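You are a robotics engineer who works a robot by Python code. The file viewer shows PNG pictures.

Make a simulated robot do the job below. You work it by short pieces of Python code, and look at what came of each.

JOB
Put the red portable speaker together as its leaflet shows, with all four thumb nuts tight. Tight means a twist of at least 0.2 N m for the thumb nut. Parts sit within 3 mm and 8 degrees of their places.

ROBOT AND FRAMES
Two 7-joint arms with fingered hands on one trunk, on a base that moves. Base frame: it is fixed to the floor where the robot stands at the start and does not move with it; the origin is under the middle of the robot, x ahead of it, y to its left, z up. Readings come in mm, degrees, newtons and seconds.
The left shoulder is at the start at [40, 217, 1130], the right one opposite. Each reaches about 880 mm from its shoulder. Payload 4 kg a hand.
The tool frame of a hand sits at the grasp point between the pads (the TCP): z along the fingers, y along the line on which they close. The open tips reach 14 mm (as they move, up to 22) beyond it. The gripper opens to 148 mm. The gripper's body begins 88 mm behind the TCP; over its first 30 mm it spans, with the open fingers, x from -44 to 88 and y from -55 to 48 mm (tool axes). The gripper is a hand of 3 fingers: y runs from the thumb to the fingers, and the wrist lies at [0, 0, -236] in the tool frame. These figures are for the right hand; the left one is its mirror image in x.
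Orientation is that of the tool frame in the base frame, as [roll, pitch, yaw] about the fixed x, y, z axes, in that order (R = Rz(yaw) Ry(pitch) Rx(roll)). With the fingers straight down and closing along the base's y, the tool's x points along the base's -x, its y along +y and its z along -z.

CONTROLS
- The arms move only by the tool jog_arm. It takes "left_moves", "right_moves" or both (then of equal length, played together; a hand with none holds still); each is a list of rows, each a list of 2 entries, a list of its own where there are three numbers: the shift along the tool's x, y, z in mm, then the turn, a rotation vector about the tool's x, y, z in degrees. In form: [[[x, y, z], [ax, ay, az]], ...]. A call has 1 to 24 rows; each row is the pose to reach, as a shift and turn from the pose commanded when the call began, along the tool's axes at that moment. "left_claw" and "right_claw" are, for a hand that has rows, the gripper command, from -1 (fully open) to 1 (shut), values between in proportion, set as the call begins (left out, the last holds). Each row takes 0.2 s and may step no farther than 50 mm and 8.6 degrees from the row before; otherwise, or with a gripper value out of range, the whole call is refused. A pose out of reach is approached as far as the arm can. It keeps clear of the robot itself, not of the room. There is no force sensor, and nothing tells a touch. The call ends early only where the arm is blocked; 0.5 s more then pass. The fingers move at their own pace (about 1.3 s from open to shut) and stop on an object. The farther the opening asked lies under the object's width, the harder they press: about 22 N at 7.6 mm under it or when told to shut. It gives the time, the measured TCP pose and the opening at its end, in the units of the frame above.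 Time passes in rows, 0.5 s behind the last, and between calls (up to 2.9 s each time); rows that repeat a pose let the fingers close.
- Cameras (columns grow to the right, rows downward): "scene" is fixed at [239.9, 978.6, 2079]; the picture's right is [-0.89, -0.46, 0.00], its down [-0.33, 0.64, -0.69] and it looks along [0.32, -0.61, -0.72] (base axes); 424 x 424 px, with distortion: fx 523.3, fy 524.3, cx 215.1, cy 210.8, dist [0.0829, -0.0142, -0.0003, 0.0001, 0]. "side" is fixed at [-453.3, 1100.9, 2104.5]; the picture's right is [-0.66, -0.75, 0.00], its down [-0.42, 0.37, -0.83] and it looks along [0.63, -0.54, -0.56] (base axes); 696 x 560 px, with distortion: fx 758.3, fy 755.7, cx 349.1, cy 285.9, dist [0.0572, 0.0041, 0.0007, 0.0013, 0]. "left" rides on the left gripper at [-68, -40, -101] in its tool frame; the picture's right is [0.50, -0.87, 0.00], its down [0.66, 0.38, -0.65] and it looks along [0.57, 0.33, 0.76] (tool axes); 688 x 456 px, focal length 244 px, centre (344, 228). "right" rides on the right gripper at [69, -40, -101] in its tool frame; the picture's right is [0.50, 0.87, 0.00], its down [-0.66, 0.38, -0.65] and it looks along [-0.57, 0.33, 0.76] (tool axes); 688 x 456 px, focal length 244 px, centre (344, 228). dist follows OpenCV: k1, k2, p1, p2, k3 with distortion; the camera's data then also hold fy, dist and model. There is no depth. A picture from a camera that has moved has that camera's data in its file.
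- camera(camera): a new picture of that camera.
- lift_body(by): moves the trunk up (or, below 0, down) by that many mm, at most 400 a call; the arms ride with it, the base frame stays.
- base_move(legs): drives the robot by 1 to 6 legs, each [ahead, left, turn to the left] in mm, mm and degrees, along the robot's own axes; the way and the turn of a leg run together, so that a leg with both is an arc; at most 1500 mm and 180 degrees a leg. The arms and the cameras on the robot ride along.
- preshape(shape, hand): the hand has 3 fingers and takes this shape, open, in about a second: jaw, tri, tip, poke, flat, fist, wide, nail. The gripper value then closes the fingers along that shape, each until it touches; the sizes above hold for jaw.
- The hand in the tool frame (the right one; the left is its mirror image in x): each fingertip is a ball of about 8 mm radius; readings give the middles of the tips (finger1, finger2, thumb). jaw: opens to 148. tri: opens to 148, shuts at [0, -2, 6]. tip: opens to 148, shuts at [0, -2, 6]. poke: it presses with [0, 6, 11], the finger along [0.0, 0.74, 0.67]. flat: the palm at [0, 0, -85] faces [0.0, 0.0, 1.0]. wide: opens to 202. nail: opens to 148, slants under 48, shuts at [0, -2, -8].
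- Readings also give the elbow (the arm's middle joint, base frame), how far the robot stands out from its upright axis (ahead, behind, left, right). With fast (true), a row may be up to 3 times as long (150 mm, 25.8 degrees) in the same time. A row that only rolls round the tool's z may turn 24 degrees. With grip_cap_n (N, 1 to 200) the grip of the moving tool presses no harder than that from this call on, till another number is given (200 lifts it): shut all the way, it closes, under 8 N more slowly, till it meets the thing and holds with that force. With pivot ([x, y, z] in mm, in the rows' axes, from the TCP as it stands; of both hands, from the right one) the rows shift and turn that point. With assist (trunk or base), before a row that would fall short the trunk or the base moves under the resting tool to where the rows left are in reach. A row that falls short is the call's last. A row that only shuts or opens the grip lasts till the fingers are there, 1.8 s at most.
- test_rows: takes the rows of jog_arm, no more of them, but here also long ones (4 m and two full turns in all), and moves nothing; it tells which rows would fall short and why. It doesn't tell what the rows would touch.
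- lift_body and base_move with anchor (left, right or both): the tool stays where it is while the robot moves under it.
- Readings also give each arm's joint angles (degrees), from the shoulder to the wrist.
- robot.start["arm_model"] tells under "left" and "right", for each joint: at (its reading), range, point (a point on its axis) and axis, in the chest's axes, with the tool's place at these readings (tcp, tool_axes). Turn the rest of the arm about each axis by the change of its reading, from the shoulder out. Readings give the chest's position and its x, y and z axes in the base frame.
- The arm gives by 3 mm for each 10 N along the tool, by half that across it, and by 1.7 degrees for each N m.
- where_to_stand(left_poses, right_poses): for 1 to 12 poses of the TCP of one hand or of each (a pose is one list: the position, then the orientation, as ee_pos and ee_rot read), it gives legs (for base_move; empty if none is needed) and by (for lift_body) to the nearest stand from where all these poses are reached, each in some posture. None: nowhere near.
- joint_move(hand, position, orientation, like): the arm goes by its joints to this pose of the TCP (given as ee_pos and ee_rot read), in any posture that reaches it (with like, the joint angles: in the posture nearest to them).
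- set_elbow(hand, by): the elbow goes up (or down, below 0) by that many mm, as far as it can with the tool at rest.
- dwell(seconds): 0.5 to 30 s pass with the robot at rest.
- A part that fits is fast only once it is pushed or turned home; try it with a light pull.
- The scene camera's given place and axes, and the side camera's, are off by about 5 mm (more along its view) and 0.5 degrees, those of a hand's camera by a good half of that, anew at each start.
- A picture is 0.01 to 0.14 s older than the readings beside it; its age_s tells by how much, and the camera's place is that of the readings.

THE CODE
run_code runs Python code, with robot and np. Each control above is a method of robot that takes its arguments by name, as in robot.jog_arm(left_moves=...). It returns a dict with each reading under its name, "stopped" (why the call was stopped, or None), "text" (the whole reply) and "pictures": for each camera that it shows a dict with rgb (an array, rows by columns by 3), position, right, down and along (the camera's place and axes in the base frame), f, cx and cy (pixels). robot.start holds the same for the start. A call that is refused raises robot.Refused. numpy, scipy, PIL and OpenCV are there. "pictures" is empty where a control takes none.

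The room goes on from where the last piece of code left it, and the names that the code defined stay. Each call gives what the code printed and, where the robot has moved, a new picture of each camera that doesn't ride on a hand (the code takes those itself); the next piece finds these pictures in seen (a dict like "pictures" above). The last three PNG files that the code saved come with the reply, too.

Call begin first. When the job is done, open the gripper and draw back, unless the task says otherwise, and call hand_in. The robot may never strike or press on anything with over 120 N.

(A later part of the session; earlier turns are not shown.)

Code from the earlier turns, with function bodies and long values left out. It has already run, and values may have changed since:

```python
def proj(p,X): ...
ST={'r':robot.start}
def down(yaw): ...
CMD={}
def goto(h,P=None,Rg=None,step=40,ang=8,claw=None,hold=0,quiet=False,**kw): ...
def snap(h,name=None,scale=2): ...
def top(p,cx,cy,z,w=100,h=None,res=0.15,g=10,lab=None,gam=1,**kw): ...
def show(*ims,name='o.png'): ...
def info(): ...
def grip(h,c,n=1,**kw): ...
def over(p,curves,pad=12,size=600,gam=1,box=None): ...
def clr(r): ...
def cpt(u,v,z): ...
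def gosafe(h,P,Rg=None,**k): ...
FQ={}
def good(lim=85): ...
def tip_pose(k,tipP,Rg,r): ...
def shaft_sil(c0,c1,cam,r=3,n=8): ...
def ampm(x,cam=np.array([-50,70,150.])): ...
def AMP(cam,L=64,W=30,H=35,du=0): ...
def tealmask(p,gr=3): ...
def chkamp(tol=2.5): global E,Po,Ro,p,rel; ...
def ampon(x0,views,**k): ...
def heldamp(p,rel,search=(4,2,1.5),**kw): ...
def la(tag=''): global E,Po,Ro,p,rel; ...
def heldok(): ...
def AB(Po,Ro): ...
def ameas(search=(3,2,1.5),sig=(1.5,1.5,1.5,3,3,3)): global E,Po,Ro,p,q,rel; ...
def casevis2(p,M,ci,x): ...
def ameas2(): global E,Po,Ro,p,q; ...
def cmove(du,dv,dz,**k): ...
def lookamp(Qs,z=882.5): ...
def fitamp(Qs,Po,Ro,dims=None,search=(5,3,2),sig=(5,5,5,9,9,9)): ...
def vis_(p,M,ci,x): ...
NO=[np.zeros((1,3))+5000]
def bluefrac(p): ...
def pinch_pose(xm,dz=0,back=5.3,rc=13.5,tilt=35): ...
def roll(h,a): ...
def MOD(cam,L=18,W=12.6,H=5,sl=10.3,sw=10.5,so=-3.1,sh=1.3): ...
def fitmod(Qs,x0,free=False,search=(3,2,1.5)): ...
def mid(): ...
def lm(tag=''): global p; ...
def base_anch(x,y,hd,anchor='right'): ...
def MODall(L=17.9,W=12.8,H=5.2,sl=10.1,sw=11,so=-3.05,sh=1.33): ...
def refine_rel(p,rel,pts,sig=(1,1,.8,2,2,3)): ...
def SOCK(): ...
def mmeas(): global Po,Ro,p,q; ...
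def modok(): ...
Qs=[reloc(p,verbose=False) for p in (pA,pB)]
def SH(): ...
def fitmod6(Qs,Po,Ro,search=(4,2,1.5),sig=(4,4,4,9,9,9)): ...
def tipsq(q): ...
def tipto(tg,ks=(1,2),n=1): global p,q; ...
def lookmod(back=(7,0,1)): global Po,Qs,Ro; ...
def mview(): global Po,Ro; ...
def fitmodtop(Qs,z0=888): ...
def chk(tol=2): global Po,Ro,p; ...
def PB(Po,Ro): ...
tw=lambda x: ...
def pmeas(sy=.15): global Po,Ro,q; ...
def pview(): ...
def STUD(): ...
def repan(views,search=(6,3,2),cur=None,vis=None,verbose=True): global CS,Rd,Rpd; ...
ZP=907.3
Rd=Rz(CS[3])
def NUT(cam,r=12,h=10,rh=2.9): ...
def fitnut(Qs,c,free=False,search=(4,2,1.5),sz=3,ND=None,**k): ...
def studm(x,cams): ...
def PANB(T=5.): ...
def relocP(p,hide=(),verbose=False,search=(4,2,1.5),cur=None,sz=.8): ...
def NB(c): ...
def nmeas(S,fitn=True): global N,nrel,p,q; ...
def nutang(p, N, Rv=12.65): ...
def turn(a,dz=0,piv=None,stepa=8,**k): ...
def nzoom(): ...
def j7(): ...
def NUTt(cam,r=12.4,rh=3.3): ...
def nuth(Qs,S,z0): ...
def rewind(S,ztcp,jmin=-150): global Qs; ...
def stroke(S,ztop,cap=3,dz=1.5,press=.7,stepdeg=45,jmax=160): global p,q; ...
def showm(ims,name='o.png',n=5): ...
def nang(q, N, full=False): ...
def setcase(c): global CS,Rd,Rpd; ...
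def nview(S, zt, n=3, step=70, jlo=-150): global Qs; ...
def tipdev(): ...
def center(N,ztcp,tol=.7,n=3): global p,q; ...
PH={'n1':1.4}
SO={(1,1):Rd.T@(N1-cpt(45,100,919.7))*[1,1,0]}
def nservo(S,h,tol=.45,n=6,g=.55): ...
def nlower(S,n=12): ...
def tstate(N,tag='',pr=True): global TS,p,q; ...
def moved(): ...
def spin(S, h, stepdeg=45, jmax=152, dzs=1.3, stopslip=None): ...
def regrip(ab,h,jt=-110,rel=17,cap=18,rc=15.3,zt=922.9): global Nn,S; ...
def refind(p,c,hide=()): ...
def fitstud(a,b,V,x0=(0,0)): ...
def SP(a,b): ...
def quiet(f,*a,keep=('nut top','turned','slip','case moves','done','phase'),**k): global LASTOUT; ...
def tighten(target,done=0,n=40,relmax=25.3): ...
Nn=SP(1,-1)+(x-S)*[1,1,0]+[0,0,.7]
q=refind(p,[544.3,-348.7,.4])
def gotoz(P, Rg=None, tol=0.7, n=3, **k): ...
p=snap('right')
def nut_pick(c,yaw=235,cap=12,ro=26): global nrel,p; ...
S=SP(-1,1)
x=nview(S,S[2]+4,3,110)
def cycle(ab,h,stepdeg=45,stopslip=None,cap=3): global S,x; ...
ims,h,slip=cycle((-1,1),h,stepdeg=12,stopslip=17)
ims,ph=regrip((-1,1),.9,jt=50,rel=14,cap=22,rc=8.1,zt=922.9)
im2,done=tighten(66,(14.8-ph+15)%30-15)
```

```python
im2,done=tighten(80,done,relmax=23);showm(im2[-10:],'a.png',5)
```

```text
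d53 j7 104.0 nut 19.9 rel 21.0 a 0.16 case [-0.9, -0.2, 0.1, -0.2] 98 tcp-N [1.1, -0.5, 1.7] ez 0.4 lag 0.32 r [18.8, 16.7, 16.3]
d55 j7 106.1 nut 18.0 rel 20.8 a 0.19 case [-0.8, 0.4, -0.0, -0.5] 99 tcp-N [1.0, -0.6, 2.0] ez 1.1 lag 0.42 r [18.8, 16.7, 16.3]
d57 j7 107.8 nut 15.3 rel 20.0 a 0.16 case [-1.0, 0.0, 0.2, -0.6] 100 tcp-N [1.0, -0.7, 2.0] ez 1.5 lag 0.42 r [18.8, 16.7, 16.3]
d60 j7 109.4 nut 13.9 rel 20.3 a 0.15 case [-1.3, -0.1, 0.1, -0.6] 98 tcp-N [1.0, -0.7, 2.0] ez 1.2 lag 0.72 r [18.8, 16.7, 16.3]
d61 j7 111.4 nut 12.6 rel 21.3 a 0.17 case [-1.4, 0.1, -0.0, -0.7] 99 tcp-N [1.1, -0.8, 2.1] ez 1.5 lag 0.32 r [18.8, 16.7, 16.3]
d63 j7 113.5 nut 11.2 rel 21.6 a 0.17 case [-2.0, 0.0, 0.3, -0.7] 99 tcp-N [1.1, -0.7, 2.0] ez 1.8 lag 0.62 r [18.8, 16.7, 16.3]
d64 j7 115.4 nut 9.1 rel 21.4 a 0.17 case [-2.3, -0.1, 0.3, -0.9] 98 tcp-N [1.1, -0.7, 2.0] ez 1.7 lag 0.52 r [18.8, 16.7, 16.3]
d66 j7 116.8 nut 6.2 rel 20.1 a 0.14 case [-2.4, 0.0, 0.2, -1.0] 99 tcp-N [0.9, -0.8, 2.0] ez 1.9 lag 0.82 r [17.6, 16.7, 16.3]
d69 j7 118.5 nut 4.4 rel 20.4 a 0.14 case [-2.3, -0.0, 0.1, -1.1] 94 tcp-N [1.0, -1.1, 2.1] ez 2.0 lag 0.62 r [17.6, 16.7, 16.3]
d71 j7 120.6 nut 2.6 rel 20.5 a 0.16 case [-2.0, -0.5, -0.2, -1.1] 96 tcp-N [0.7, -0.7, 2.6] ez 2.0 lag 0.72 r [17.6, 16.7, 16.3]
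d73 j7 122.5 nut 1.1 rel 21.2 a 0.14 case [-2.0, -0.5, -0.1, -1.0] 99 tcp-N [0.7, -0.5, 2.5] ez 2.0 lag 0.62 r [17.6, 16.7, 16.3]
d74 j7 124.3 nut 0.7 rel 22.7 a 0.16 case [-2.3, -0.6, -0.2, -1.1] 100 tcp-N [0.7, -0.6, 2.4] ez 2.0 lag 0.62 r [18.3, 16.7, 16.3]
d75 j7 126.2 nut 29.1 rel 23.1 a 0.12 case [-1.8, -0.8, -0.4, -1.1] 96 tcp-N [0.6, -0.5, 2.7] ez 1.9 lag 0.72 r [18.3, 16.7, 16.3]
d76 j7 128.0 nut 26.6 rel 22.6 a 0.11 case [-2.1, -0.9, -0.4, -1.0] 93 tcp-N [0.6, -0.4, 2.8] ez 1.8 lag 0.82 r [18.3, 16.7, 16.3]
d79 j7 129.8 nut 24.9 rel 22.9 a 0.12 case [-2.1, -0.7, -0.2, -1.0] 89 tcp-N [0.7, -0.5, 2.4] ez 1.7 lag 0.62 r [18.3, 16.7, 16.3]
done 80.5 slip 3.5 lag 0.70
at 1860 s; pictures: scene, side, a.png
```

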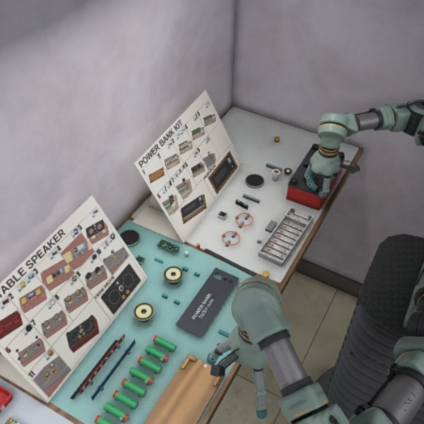

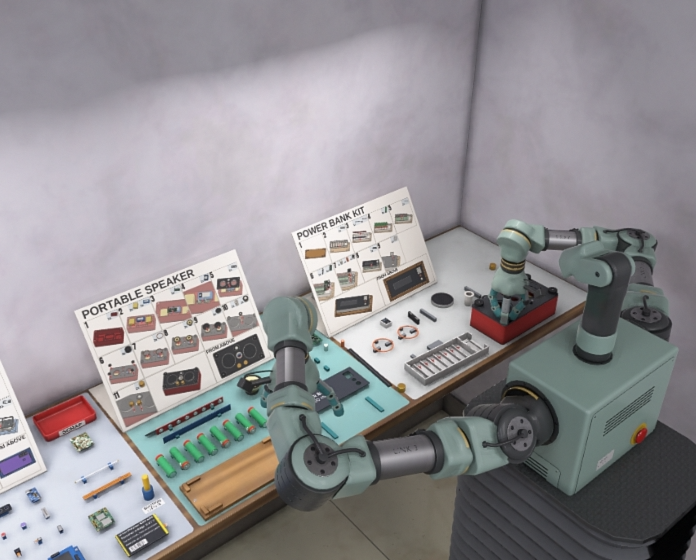

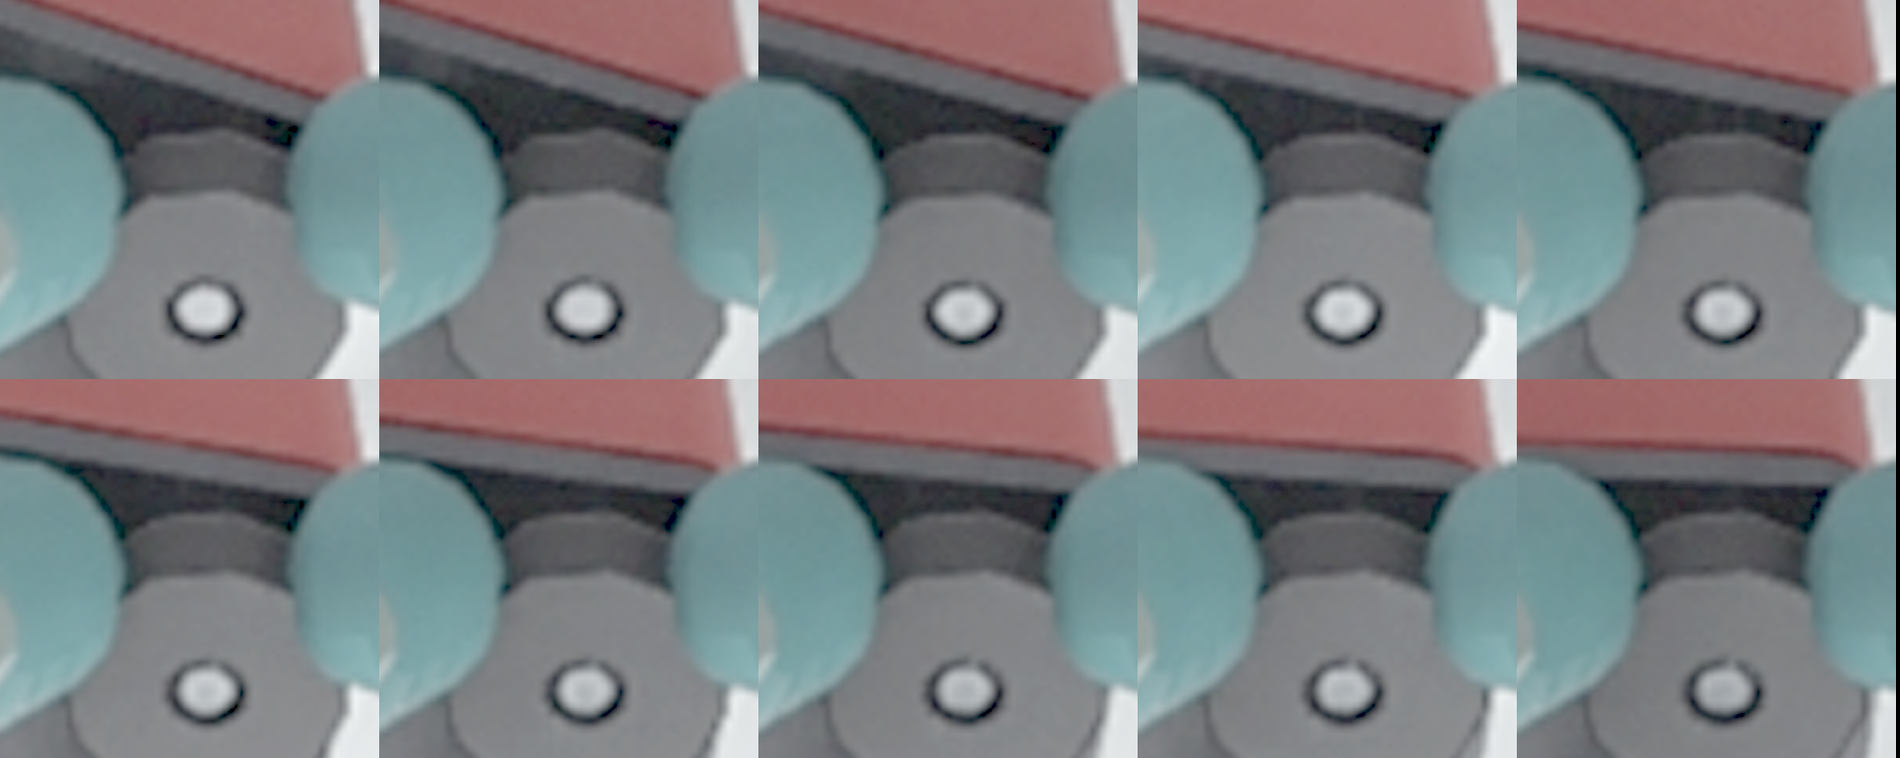

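```python
def letgo(back=7):
    if tipdev()[1].min()<13: goto('right',CMD['right'][0]+[0,0,24],step=4);grip('right',clr(28),3);return
    turn(-back);tstate(Nn,'unw');grip('right',clr(28),3);tstate(Nn,'off')
letgo();setcase(q['case']);PH['n4']=TS['nut']
def tonut(ab,yaw):
    global S,p,q
    goto('right',CMD['right'][0]*[1,1,0]+[0,0,948],step=8);S=SP(*ab)
    gosafe('right',[S[0],S[1],948],down(yaw),claw=clr(28));p=snap('right');q=relocP(p,[NB(SP(a,b)) for a in(1,-1) for b in (1,-1)],search=(6,3,1.5));print(q['case'],FQ['in']);good(80);setcase(q['case']);S=SP(*ab)
    gotoz([S[0],S[1],925.5],step=6)
def proof(n=14,maxwind=12,adv=8):
    r0=TS['rel'];h0=TS['hy'];ims=[];lags=[];w=0
    for i in range(n):
        turn(2);ims.append(tstate(Nn,'p%d'%(2*i+2)));lags.append(TS['lag'])
        if TS['amp']>.08: w=(TS['rel']-r0+8)%30-8
        a=(h0-TS['hy']+180)%360-180-w
        if moved() or w>maxwind or a>adv or (i>4 and np.mean(lags[-3:])>.72): break
    print('wind %.1f adv %.1f lag %.2f'%(w,a,np.mean(lags[-3:])));return ims,w
tonut((-1,-1),20)
ims,ph=regrip((-1,-1),.8,jt=j7(),rel=11,cap=22,rc=8.1,zt=922.9);print('phase',ph)
im2,w=proof();letgo(max(w-2,3));showm((ims+im2)[-10:],'a.png',5)
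```

```text
unw j7 123.7 nut 25.3 rel 17.0 a 0.16 case [-1.8, -1.2, -0.2, -0.9] 100 tcp-N [0.2, -0.5, 2.4] ez 0.9 lag 0.22 r [16.2, 18.2, 16.3]
off j7 124.0 nut 24.5 rel 16.8 a 0.14 case [-2.5, -0.9, 0.1, -0.7] 97 tcp-N [1.7, -0.4, 2.3] ez 1.6 lag -0.38 r [28.6, 28.3, 28.2]
[ 541.  -351.9  907.4   -0.1] 96.0
o j7 47.5 nut 25.8 rel 5.6 a 0.14 case [-0.0, 0.0, 0.1, -0.0] 97 tcp-N [-0.5, -0.8, 4.5] ez 0.5 lag 0.10 r [28.6, 28.3, 28.2]
open j7 53.0 nut 25.6 rel 10.9 a 0.15 case [-0.5, 0.2, 0.3, 0.1] 95 tcp-N [-0.5, 0.1, 2.3] ez 0.5 lag 0.09 r [28.6, 28.3, 28.2]
grip j7 53.1 nut 27.2 rel 12.6 a 0.15 case [-0.0, 0.8, 0.1, 0.2] 95 tcp-N [-1.1, -0.4, 2.3] ez -0.0 lag -0.01 r [17.1, 18.3, 18.1]
phase 25.635302232378002
p2 j7 55.1 nut 27.6 rel 15.3 a 0.16 case [0.1, 0.6, 0.1, 0.2] 94 tcp-N [-1.3, -0.2, 2.5] ez -0.0 lag -0.21 r [17.4, 17.9, 18.1]
p4 j7 57.3 nut 26.5 rel 16.1 a 0.16 case [0.4, 0.7, 0.2, 0.3] 94 tcp-N [-1.1, 0.1, 2.1] ez 0.1 lag -0.01 r [17.4, 17.9, 18.1]
p6 j7 59.1 nut 27.2 rel 18.4 a 0.16 case [-0.2, 0.4, 0.4, 0.0] 91 tcp-N [-0.0, 0.2, 1.6] ez 0.1 lag 0.09 r [16.5, 17.9, 18.1]
p8 j7 61.0 nut 25.2 rel 18.4 a 0.15 case [-0.4, 0.5, 0.8, 0.1] 94 tcp-N [-0.1, 0.1, 1.4] ez -0.0 lag 0.19 r [16.5, 17.3, 18.1]
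p10 j7 62.6 nut 25.2 rel 20.3 a 0.17 case [-0.3, -0.0, 1.0, 0.2] 94 tcp-N [-0.4, 0.4, 1.5] ez -0.1 lag 0.39 r [16.5, 17.3, 16.8]
p12 j7 64.3 nut 24.9 rel 21.8 a 0.18 case [-0.2, 0.3, 0.3, 0.1] 95 tcp-N [-0.4, 0.4, 1.9] ez 0.3 lag 0.49 r [16.5, 17.3, 16.8]
p14 j7 66.4 nut 24.8 rel 23.9 a 0.16 case [-0.8, 0.0, 0.4, 0.2] 98 tcp-N [-0.4, 0.3, 1.8] ez -0.3 lag 0.39 r [16.2, 17.3, 16.8]
p16 j7 68.6 nut 22.4 rel 23.3 a 0.16 case [-0.2, -0.2, 0.8, -0.1] 92 tcp-N [-0.2, 0.4, 2.2] ez 1.1 lag 0.29 r [16.2, 17.3, 16.8]
p18 j7 70.0 nut 20.1 rel 22.5 a 0.17 case [-0.4, -0.1, 0.5, 0.0] 97 tcp-N [-0.6, 0.3, 2.1] ez 0.7 lag 0.89 r [16.2, 16.8, 16.8]
p20 j7 71.8 nut 17.3 rel 21.8 a 0.15 case [-0.1, 0.7, 0.2, 0.0] 91 tcp-N [-0.8, -0.2, 2.5] ez 1.2 lag 0.79 r [16.2, 16.8, 16.8]
wind 9.1 adv 9.9 lag 0.65
unw j7 65.7 nut 18.7 rel 16.5 a 0.13 case [0.2, -0.4, 0.7, 0.0] 97 tcp-N [-0.9, 0.6, 1.8] ez 0.7 lag 0.38 r [15.9, 17.5, 17.8]
off j7 66.0 nut 17.2 rel 15.6 a 0.15 case [-0.1, -0.5, 0.1, 0.0] 97 tcp-N [-0.1, 1.1, 2.8] ez 1.9 lag -0.22 r [27.6, 27.3, 27.7]
at 1885 s; pictures: scene, side, a.png
```

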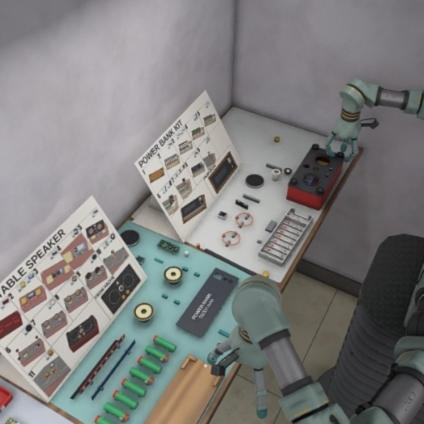

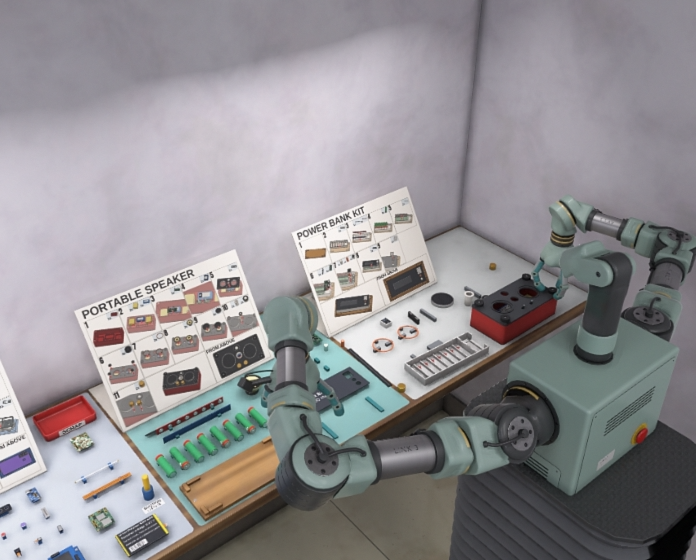

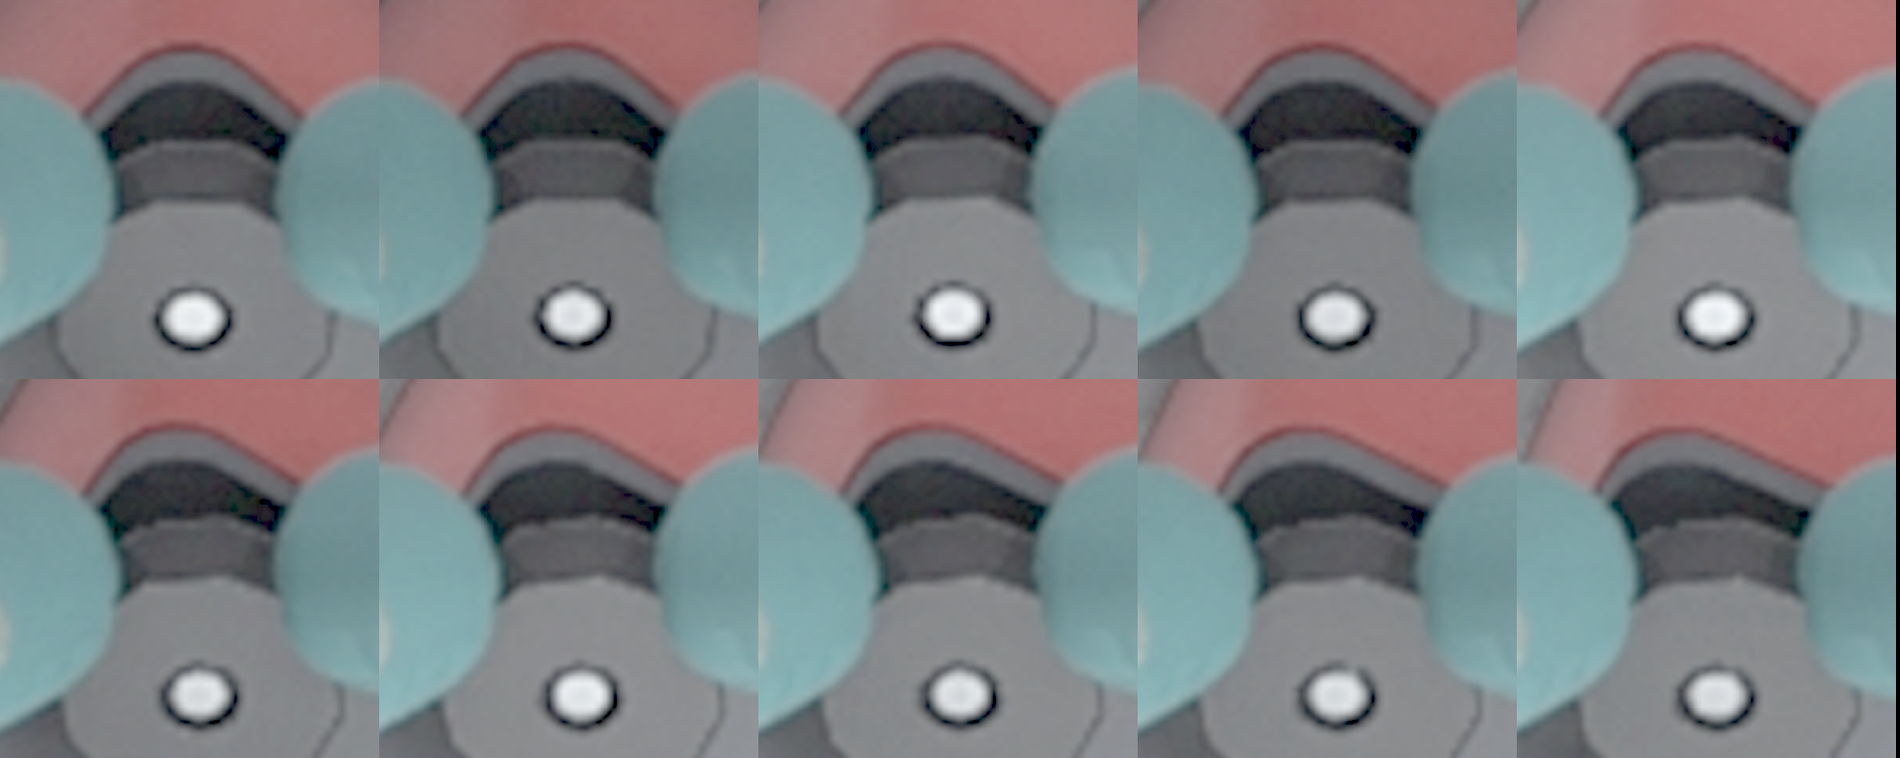

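```python
PH['n2']=TS['nut'];setcase(q['case'])
tonut((1,-1),-10)
ims,ph=regrip((1,-1),.8,jt=j7(),rel=11,cap=22,rc=8.1,zt=922.9);print('phase',ph)
im2,w=proof(adv=5,maxwind=11.5);letgo(max(w-2,3));PH['n3']=TS['nut'];setcase(q['case']);showm((ims+im2)[-10:],'a.png',5)
```

```text
[ 541.3 -351.1  907.2   -0.1] 100.0
o j7 66.9 nut 28.0 rel 7.6 a 0.16 case [-0.0, 0.0, -0.7, 0.0] 98 tcp-N [0.1, 0.3, 5.8] ez 1.9 lag 0.30 r [27.6, 27.3, 27.7]
open j7 70.1 nut 28.1 rel 11.1 a 0.17 case [-0.0, 0.6, -1.1, 0.1] 97 tcp-N [0.3, -0.1, 3.0] ez 1.2 lag 0.36 r [27.6, 27.3, 27.7]
grip j7 70.1 nut 27.1 rel 10.2 a 0.12 case [0.1, 0.6, -0.9, 0.1] 99 tcp-N [0.3, -0.7, 2.5] ez 1.8 lag 0.26 r [18.0, 18.7, 17.2]
phase 28.12244196329412
p2 j7 72.3 nut 29.2 rel 14.5 a 0.12 case [0.2, 0.8, -0.5, 0.0] 98 tcp-N [0.5, -0.6, 2.3] ez 1.7 lag 0.06 r [18.0, 17.6, 17.2]
p4 j7 74.1 nut 26.5 rel 13.8 a 0.13 case [0.5, 0.5, -0.5, 0.1] 94 tcp-N [0.5, -0.4, 2.2] ez 1.7 lag 0.06 r [17.0, 17.6, 17.2]
p6 j7 75.9 nut 27.0 rel 15.9 a 0.19 case [0.3, 1.0, -0.1, 0.0] 97 tcp-N [0.4, -0.7, 2.0] ez 1.5 lag 0.26 r [17.0, 17.6, 15.6]
p8 j7 77.7 nut 26.5 rel 17.1 a 0.17 case [-0.1, 0.5, -0.6, -0.2] 94 tcp-N [0.5, -0.7, 2.1] ez 1.3 lag 0.46 r [17.0, 17.6, 17.0]
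p10 j7 79.8 nut 28.1 rel 20.9 a 0.14 case [-0.2, 0.7, -0.4, -0.2] 96 tcp-N [0.5, -0.7, 2.0] ez 1.2 lag 0.26 r [17.0, 17.6, 17.0]
p12 j7 81.4 nut 27.0 rel 21.3 a 0.13 case [-0.1, 0.4, -0.7, -0.1] 95 tcp-N [0.4, -0.7, 2.1] ez 1.3 lag 0.86 r [17.0, 17.6, 17.0]
p14 j7 83.7 nut 25.5 rel 21.9 a 0.14 case [0.1, 1.1, -0.5, -0.3] 97 tcp-N [0.4, -0.7, 2.0] ez 1.3 lag 0.46 r [17.2, 17.6, 17.0]
wind 11.8 adv 1.6 lag 0.52
unw j7 74.5 nut 26.0 rel 13.0 a 0.13 case [0.7, 0.7, -0.1, -0.2] 95 tcp-N [-0.2, -0.0, 1.7] ez 0.8 lag 0.40 r [17.2, 18.0, 17.0]
off j7 74.9 nut 26.8 rel 14.3 a 0.15 case [0.7, 0.3, 0.2, -0.2] 95 tcp-N [-0.1, 0.0, 1.1] ez 0.4 lag -0.20 r [27.9, 28.6, 28.2]
at 1904 s; pictures: scene, side, a.png
```

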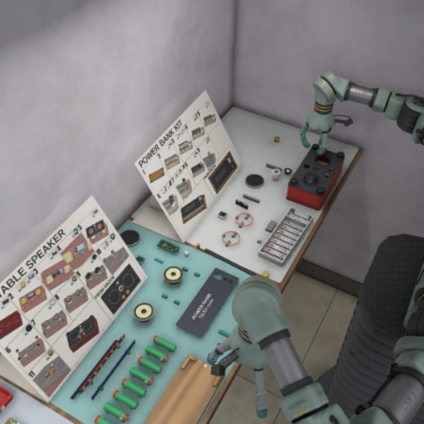

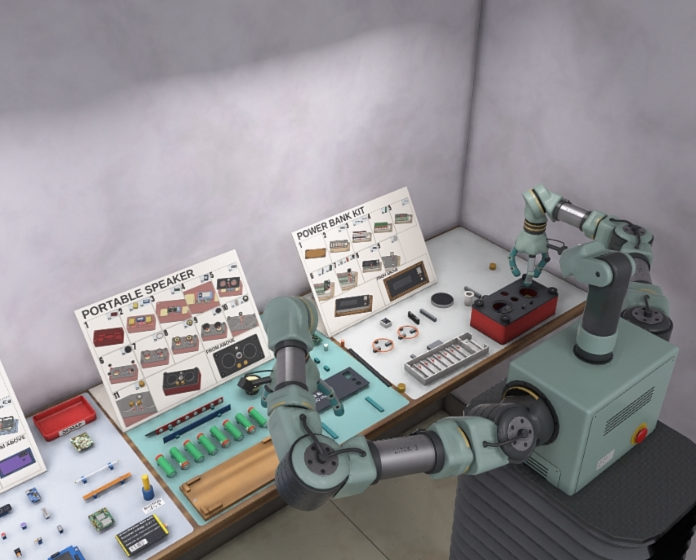

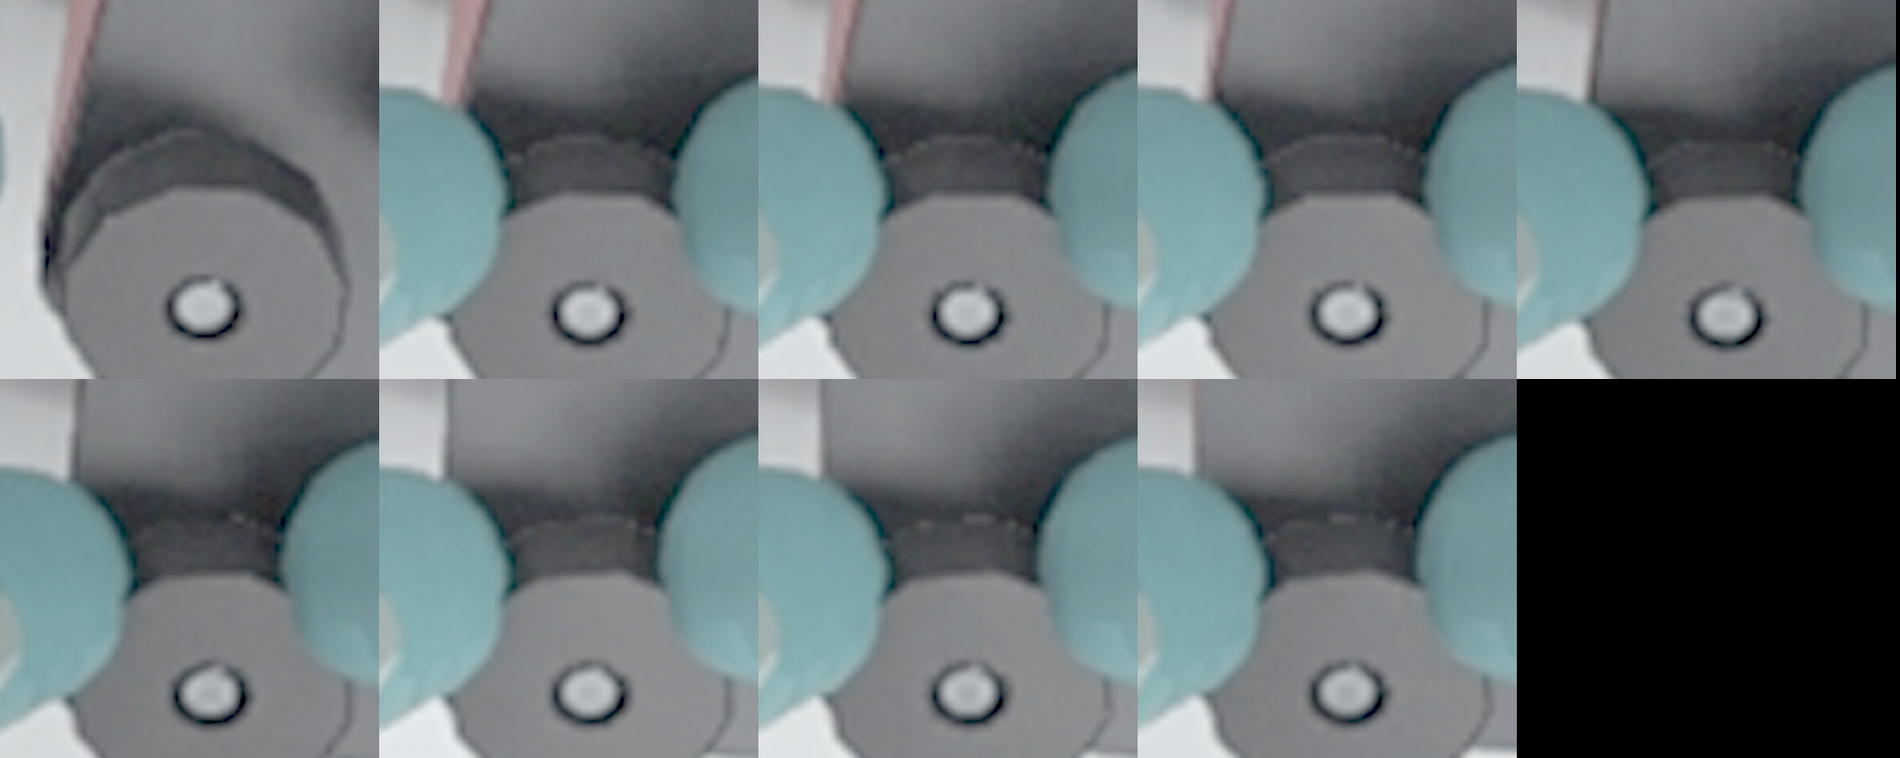

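```python
tonut((1,1),-10)
ims,ph=regrip((1,1),.75,jt=j7(),rel=11,cap=22,rc=8.1,zt=922.9);print('phase',ph)
im2,w=proof(adv=5,maxwind=11.5);letgo(max(w-2,3));PH['n1']=TS['nut'];setcase(q['case']);showm((ims+im2)[-10:],'a.png',5);print(PH)
```

```text
goto err [-3.  -1.5  1.2] [-0.2  0.2  0.1]
[ 542.4 -350.   906.9   -0.2] 99.0
o j7 100.0 nut 0.9 rel 10.8 a 0.17 case [-0.0, 0.0, -0.6, -0.0] 100 tcp-N [1.1, 0.5, 4.8] ez 0.9 lag -0.00 r [27.9, 28.6, 28.2]
open j7 100.2 nut 1.2 rel 11.1 a 0.16 case [0.1, 0.8, -0.1, -0.0] 94 tcp-N [0.2, -0.1, 2.5] ez 1.4 lag 0.24 r [27.9, 28.6, 28.2]
grip j7 100.3 nut 1.2 rel 11.2 a 0.17 case [0.3, 0.6, 0.4, 0.0] 96 tcp-N [-0.1, -0.2, 1.5] ez -0.5 lag 0.14 r [16.8, 17.8, 17.4]
phase 1.2381694103621153
p2 j7 102.0 nut 0.5 rel 12.5 a 0.17 case [-0.3, 0.9, -0.0, 0.1] 99 tcp-N [0.1, -0.4, 2.7] ez 0.6 lag 0.14 r [18.0, 18.0, 17.6]
p4 j7 103.9 nut 29.7 rel 13.8 a 0.16 case [0.1, 0.6, -0.3, 0.2] 99 tcp-N [0.3, -0.3, 2.6] ez 0.2 lag 0.24 r [17.4, 18.0, 17.6]
p6 j7 105.5 nut 1.1 rel 17.0 a 0.17 case [-0.5, 1.0, 0.1, 0.1] 95 tcp-N [0.4, -0.4, 2.2] ez 0.3 lag 0.24 r [17.4, 17.6, 17.6]
p8 j7 107.4 nut 29.7 rel 17.7 a 0.15 case [-0.5, 1.3, 0.7, 0.1] 99 tcp-N [0.5, -0.6, 2.1] ez 0.7 lag 0.24 r [17.9, 17.7, 16.8]
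p10 j7 109.1 nut 29.5 rel 19.0 a 0.15 case [-0.5, 1.2, 0.1, -0.1] 99 tcp-N [0.4, -0.7, 2.1] ez 0.3 lag 0.54 r [17.9, 17.7, 16.8]
p12 j7 111.1 nut 28.3 rel 20.0 a 0.11 case [-0.6, 1.1, 0.3, -0.1] 99 tcp-N [0.3, -0.7, 2.2] ez 0.7 lag 0.34 r [17.9, 17.7, 16.8]
p14 j7 113.1 nut 0.6 rel 24.0 a 0.12 case [-0.6, 1.7, 0.5, -0.4] 89 tcp-N [0.2, -0.7, 2.5] ez 1.3 lag 0.34 r [17.9, 17.7, 16.8]
wind 12.8 adv 0.6 lag 0.40
unw j7 103.2 nut 29.4 rel 12.1 a 0.20 case [-0.0, 1.4, 0.4, -0.5] 97 tcp-N [-0.7, -0.3, 2.2] ez 0.9 lag 0.05 r [16.3, 18.5, 16.8]
off j7 103.4 nut 1.0 rel 14.2 a 0.16 case [0.8, 1.6, -0.5, -0.3] 97 tcp-N [-1.1, -0.5, 3.6] ez 1.8 lag -0.15 r [27.7, 27.8, 27.5]
{'n1': np.float64(1.038169410362115), 'n2': np.float64(17.235302232378004), 'n3': np.float64(26.822441963294118), 'n4': np.float64(24.549723862809458)}
at 1925 s; pictures: scene, side, a.png
```

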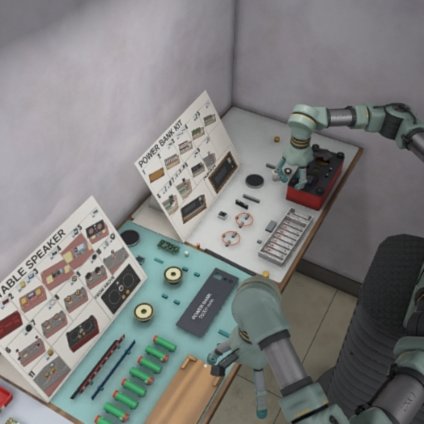

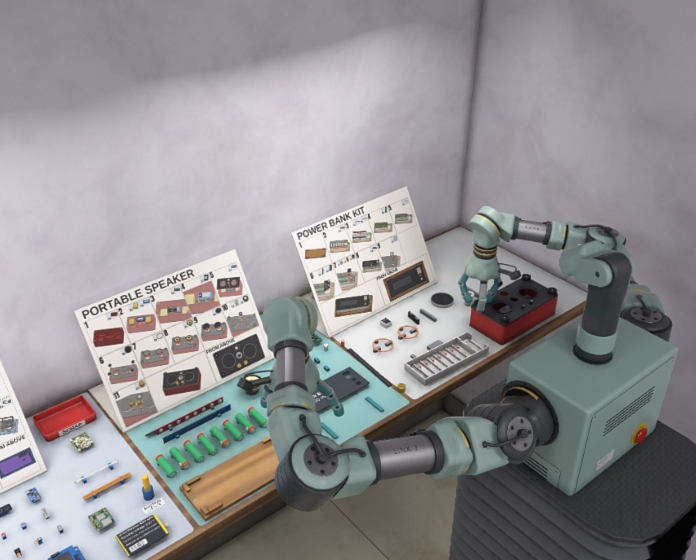

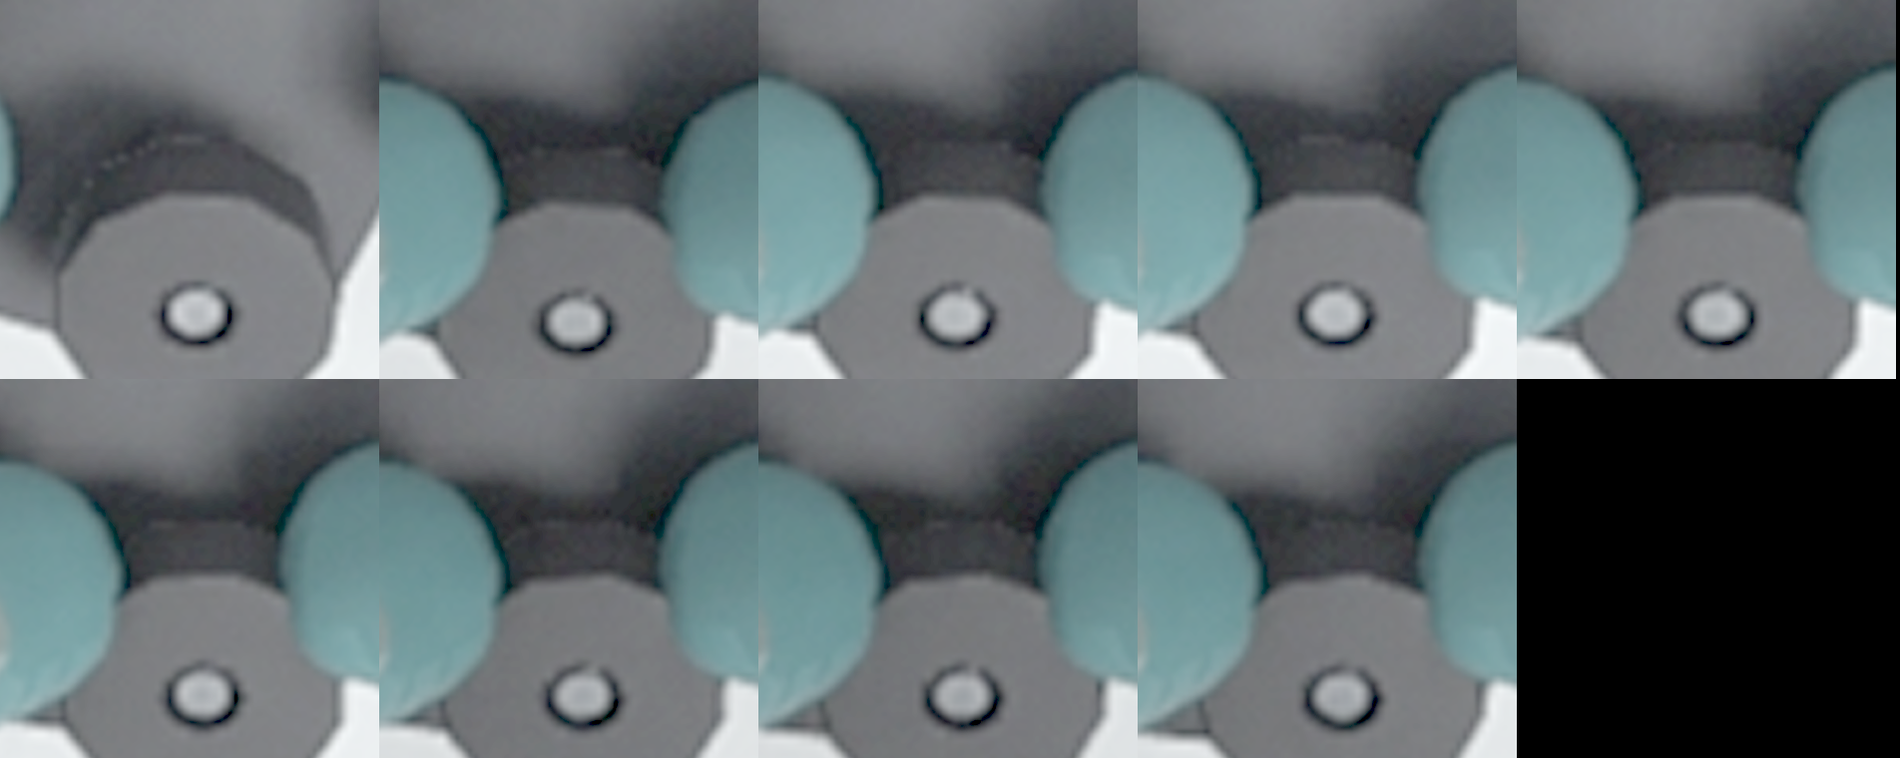

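```python
goto('right',CMD['right'][0]*[1,1,0]+[0,0,948],step=8)
NBS=lambda:[NB(SP(a,b)+[0,0,.8]) for a in(1,-1) for b in (1,-1)]
V=[]
for yw in (0,90,180,250):
    gosafe('right',cpt(0,55,950),down(yw),claw=clr(60));p=snap('right');v=relocP(p,NBS());tealmask(v);V.append(v);print(v['case'],FQ['in'])
c=cpt(0,55,ZP)
show(*[over(v,NO,box=(*proj(v,c),62),size=490,gam=.5) for v in V],name='a.png')
show(*[top(v,c[0],c[1],ZP,76,res=.155,g=10,gam=.5) for v in V],name='b.png')
import os;print([f for f in os.listdir('.') if f.endswith('png')][:80])
```

```text
[ 542.4 -349.   907.3   -0.6] 98.0
[ 541.9 -349.5  906.9   -0.6] 98.0
[ 542.  -349.5  906.8   -0.5] 98.0
[ 541.8 -347.5  908.2   -0.6] 97.0
['o3.png', 'a1.png', 's0.png', 'r.png', 'a2.png', 't0.png', 'a.png', 'c2.png', 'c.png', 'd2.png', 'map.png', 's2.png', 's1.png', 'o1.png', 'l.png', 'b2.png', 't2.png', 'c1.png', 'b0.png', 'o2.png', 'd1.png', 'o.png', 't1.png', 'b1.png', 'side.png', 'b.png']
at 1935 s; pictures: scene, side, a.png, b.png
```

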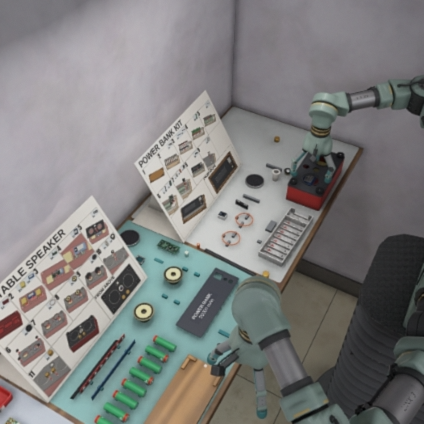

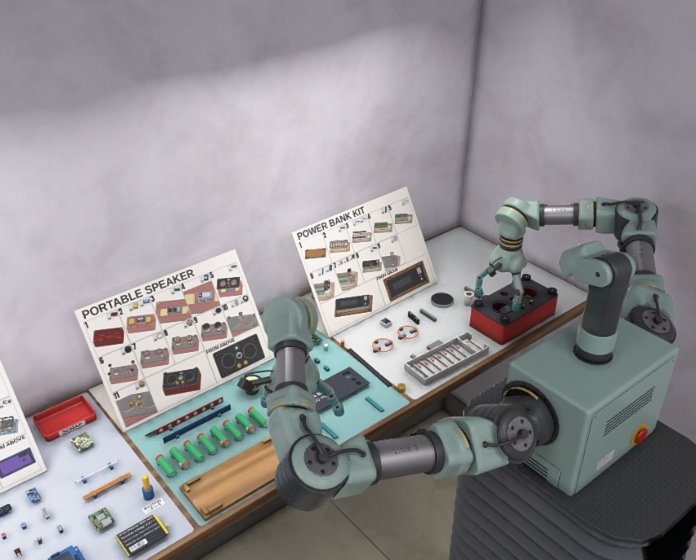

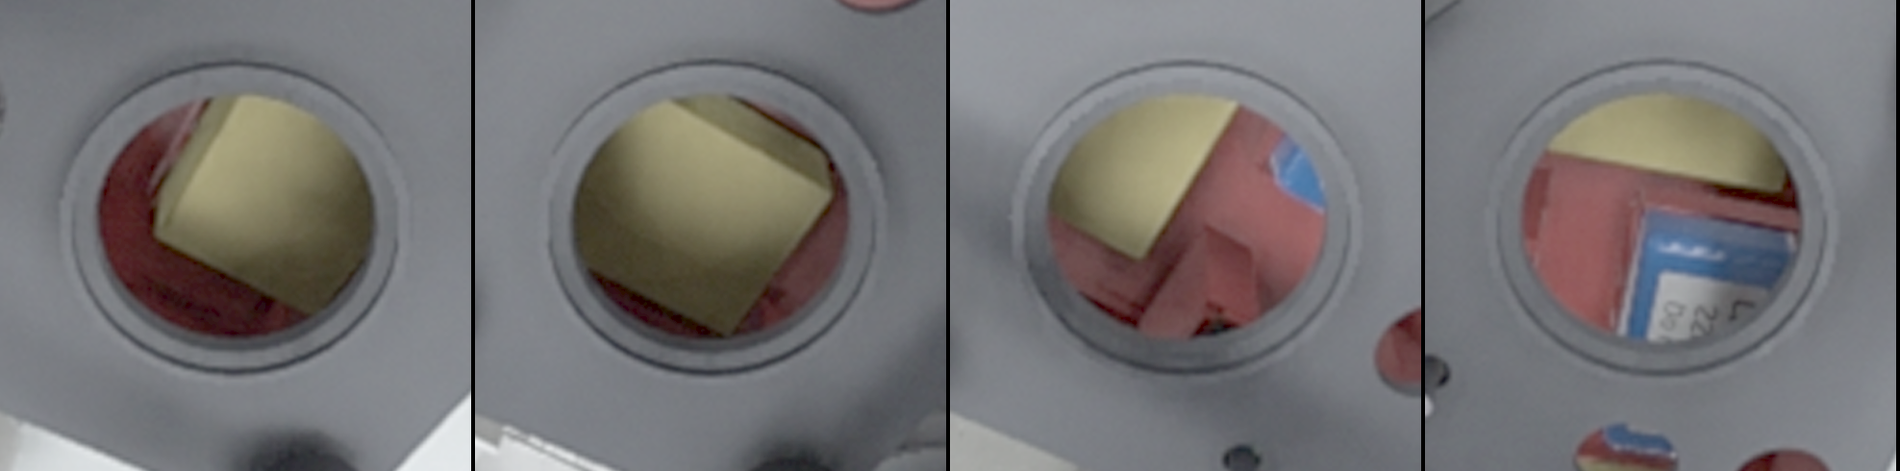

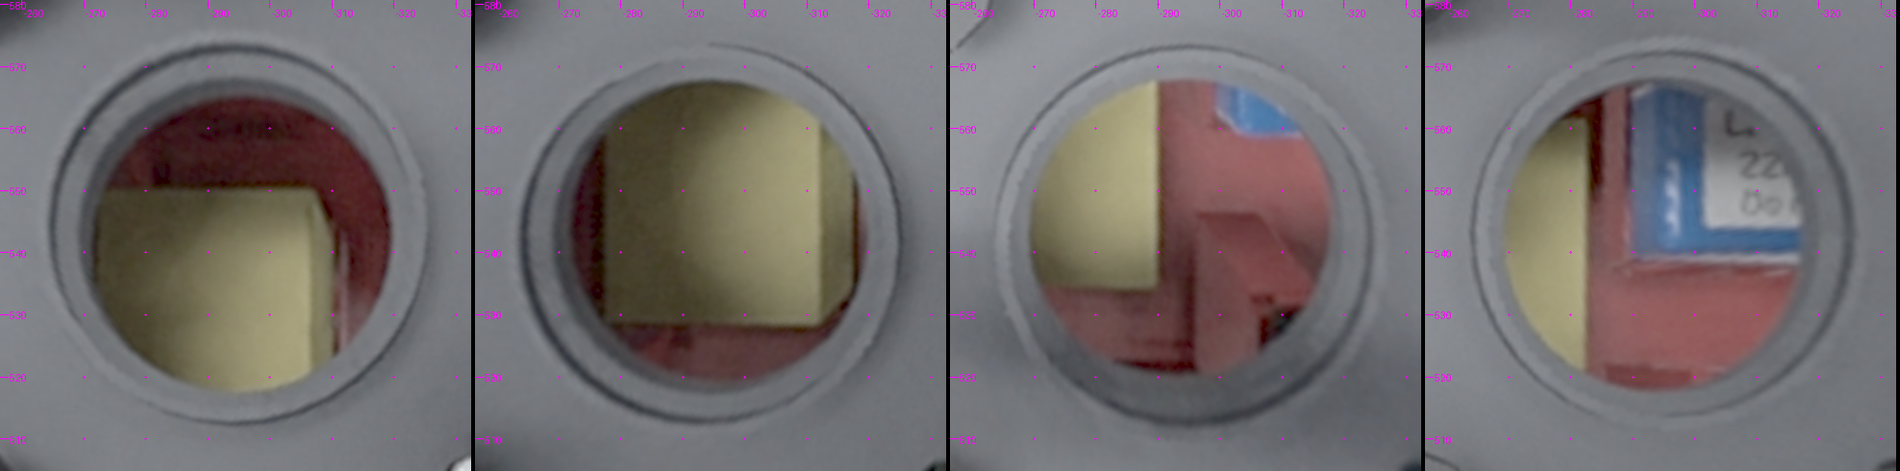

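```python
VH=V
gosafe('right',[620,-150,965],down(250),claw=clr(60));VR=[]
for yw in (250,160,70,-20):
    gosafe('right',[676,-76,905],down(yw),claw=clr(60));p=snap('right');tealmask(p);VR.append(p)
c=np.array([676,-76,852.])
show(*[over(v,NO,box=(*proj(v,c),62),size=490,gam=.8) for v in VR],name='a.png')
show(*[top(v,c[0],c[1],c[2],90,res=.185,g=10,gam=.8) for v in VR],name='b.png');info()
```

```text
goto err [1.9 1.8 3.8] [-0.2  0.4  0.1]
left [401.9, 500.8, 1088.8] [179.1, 0.0, -81.1] q [143.2, 76.5, -117.8, 112.7, -122.4, 139.1, -6.9] el [175.5, 637.2, 1233.0] open 147.6
right [677.0, -75.7, 906.9] [-180.0, -0.1, 160.1] q [89.7, 17.9, -90.8, 59.1, -124.3, 107.9, 115.9] el [438.2, -234.2, 1151.1] open 103.3
[46.8, 69.7, -0.6] [712.0, 276.0, 639.0, 367.0] [53.1, 72.8, 1151.9]
at 1949 s; pictures: scene, side, a.png, b.png
```

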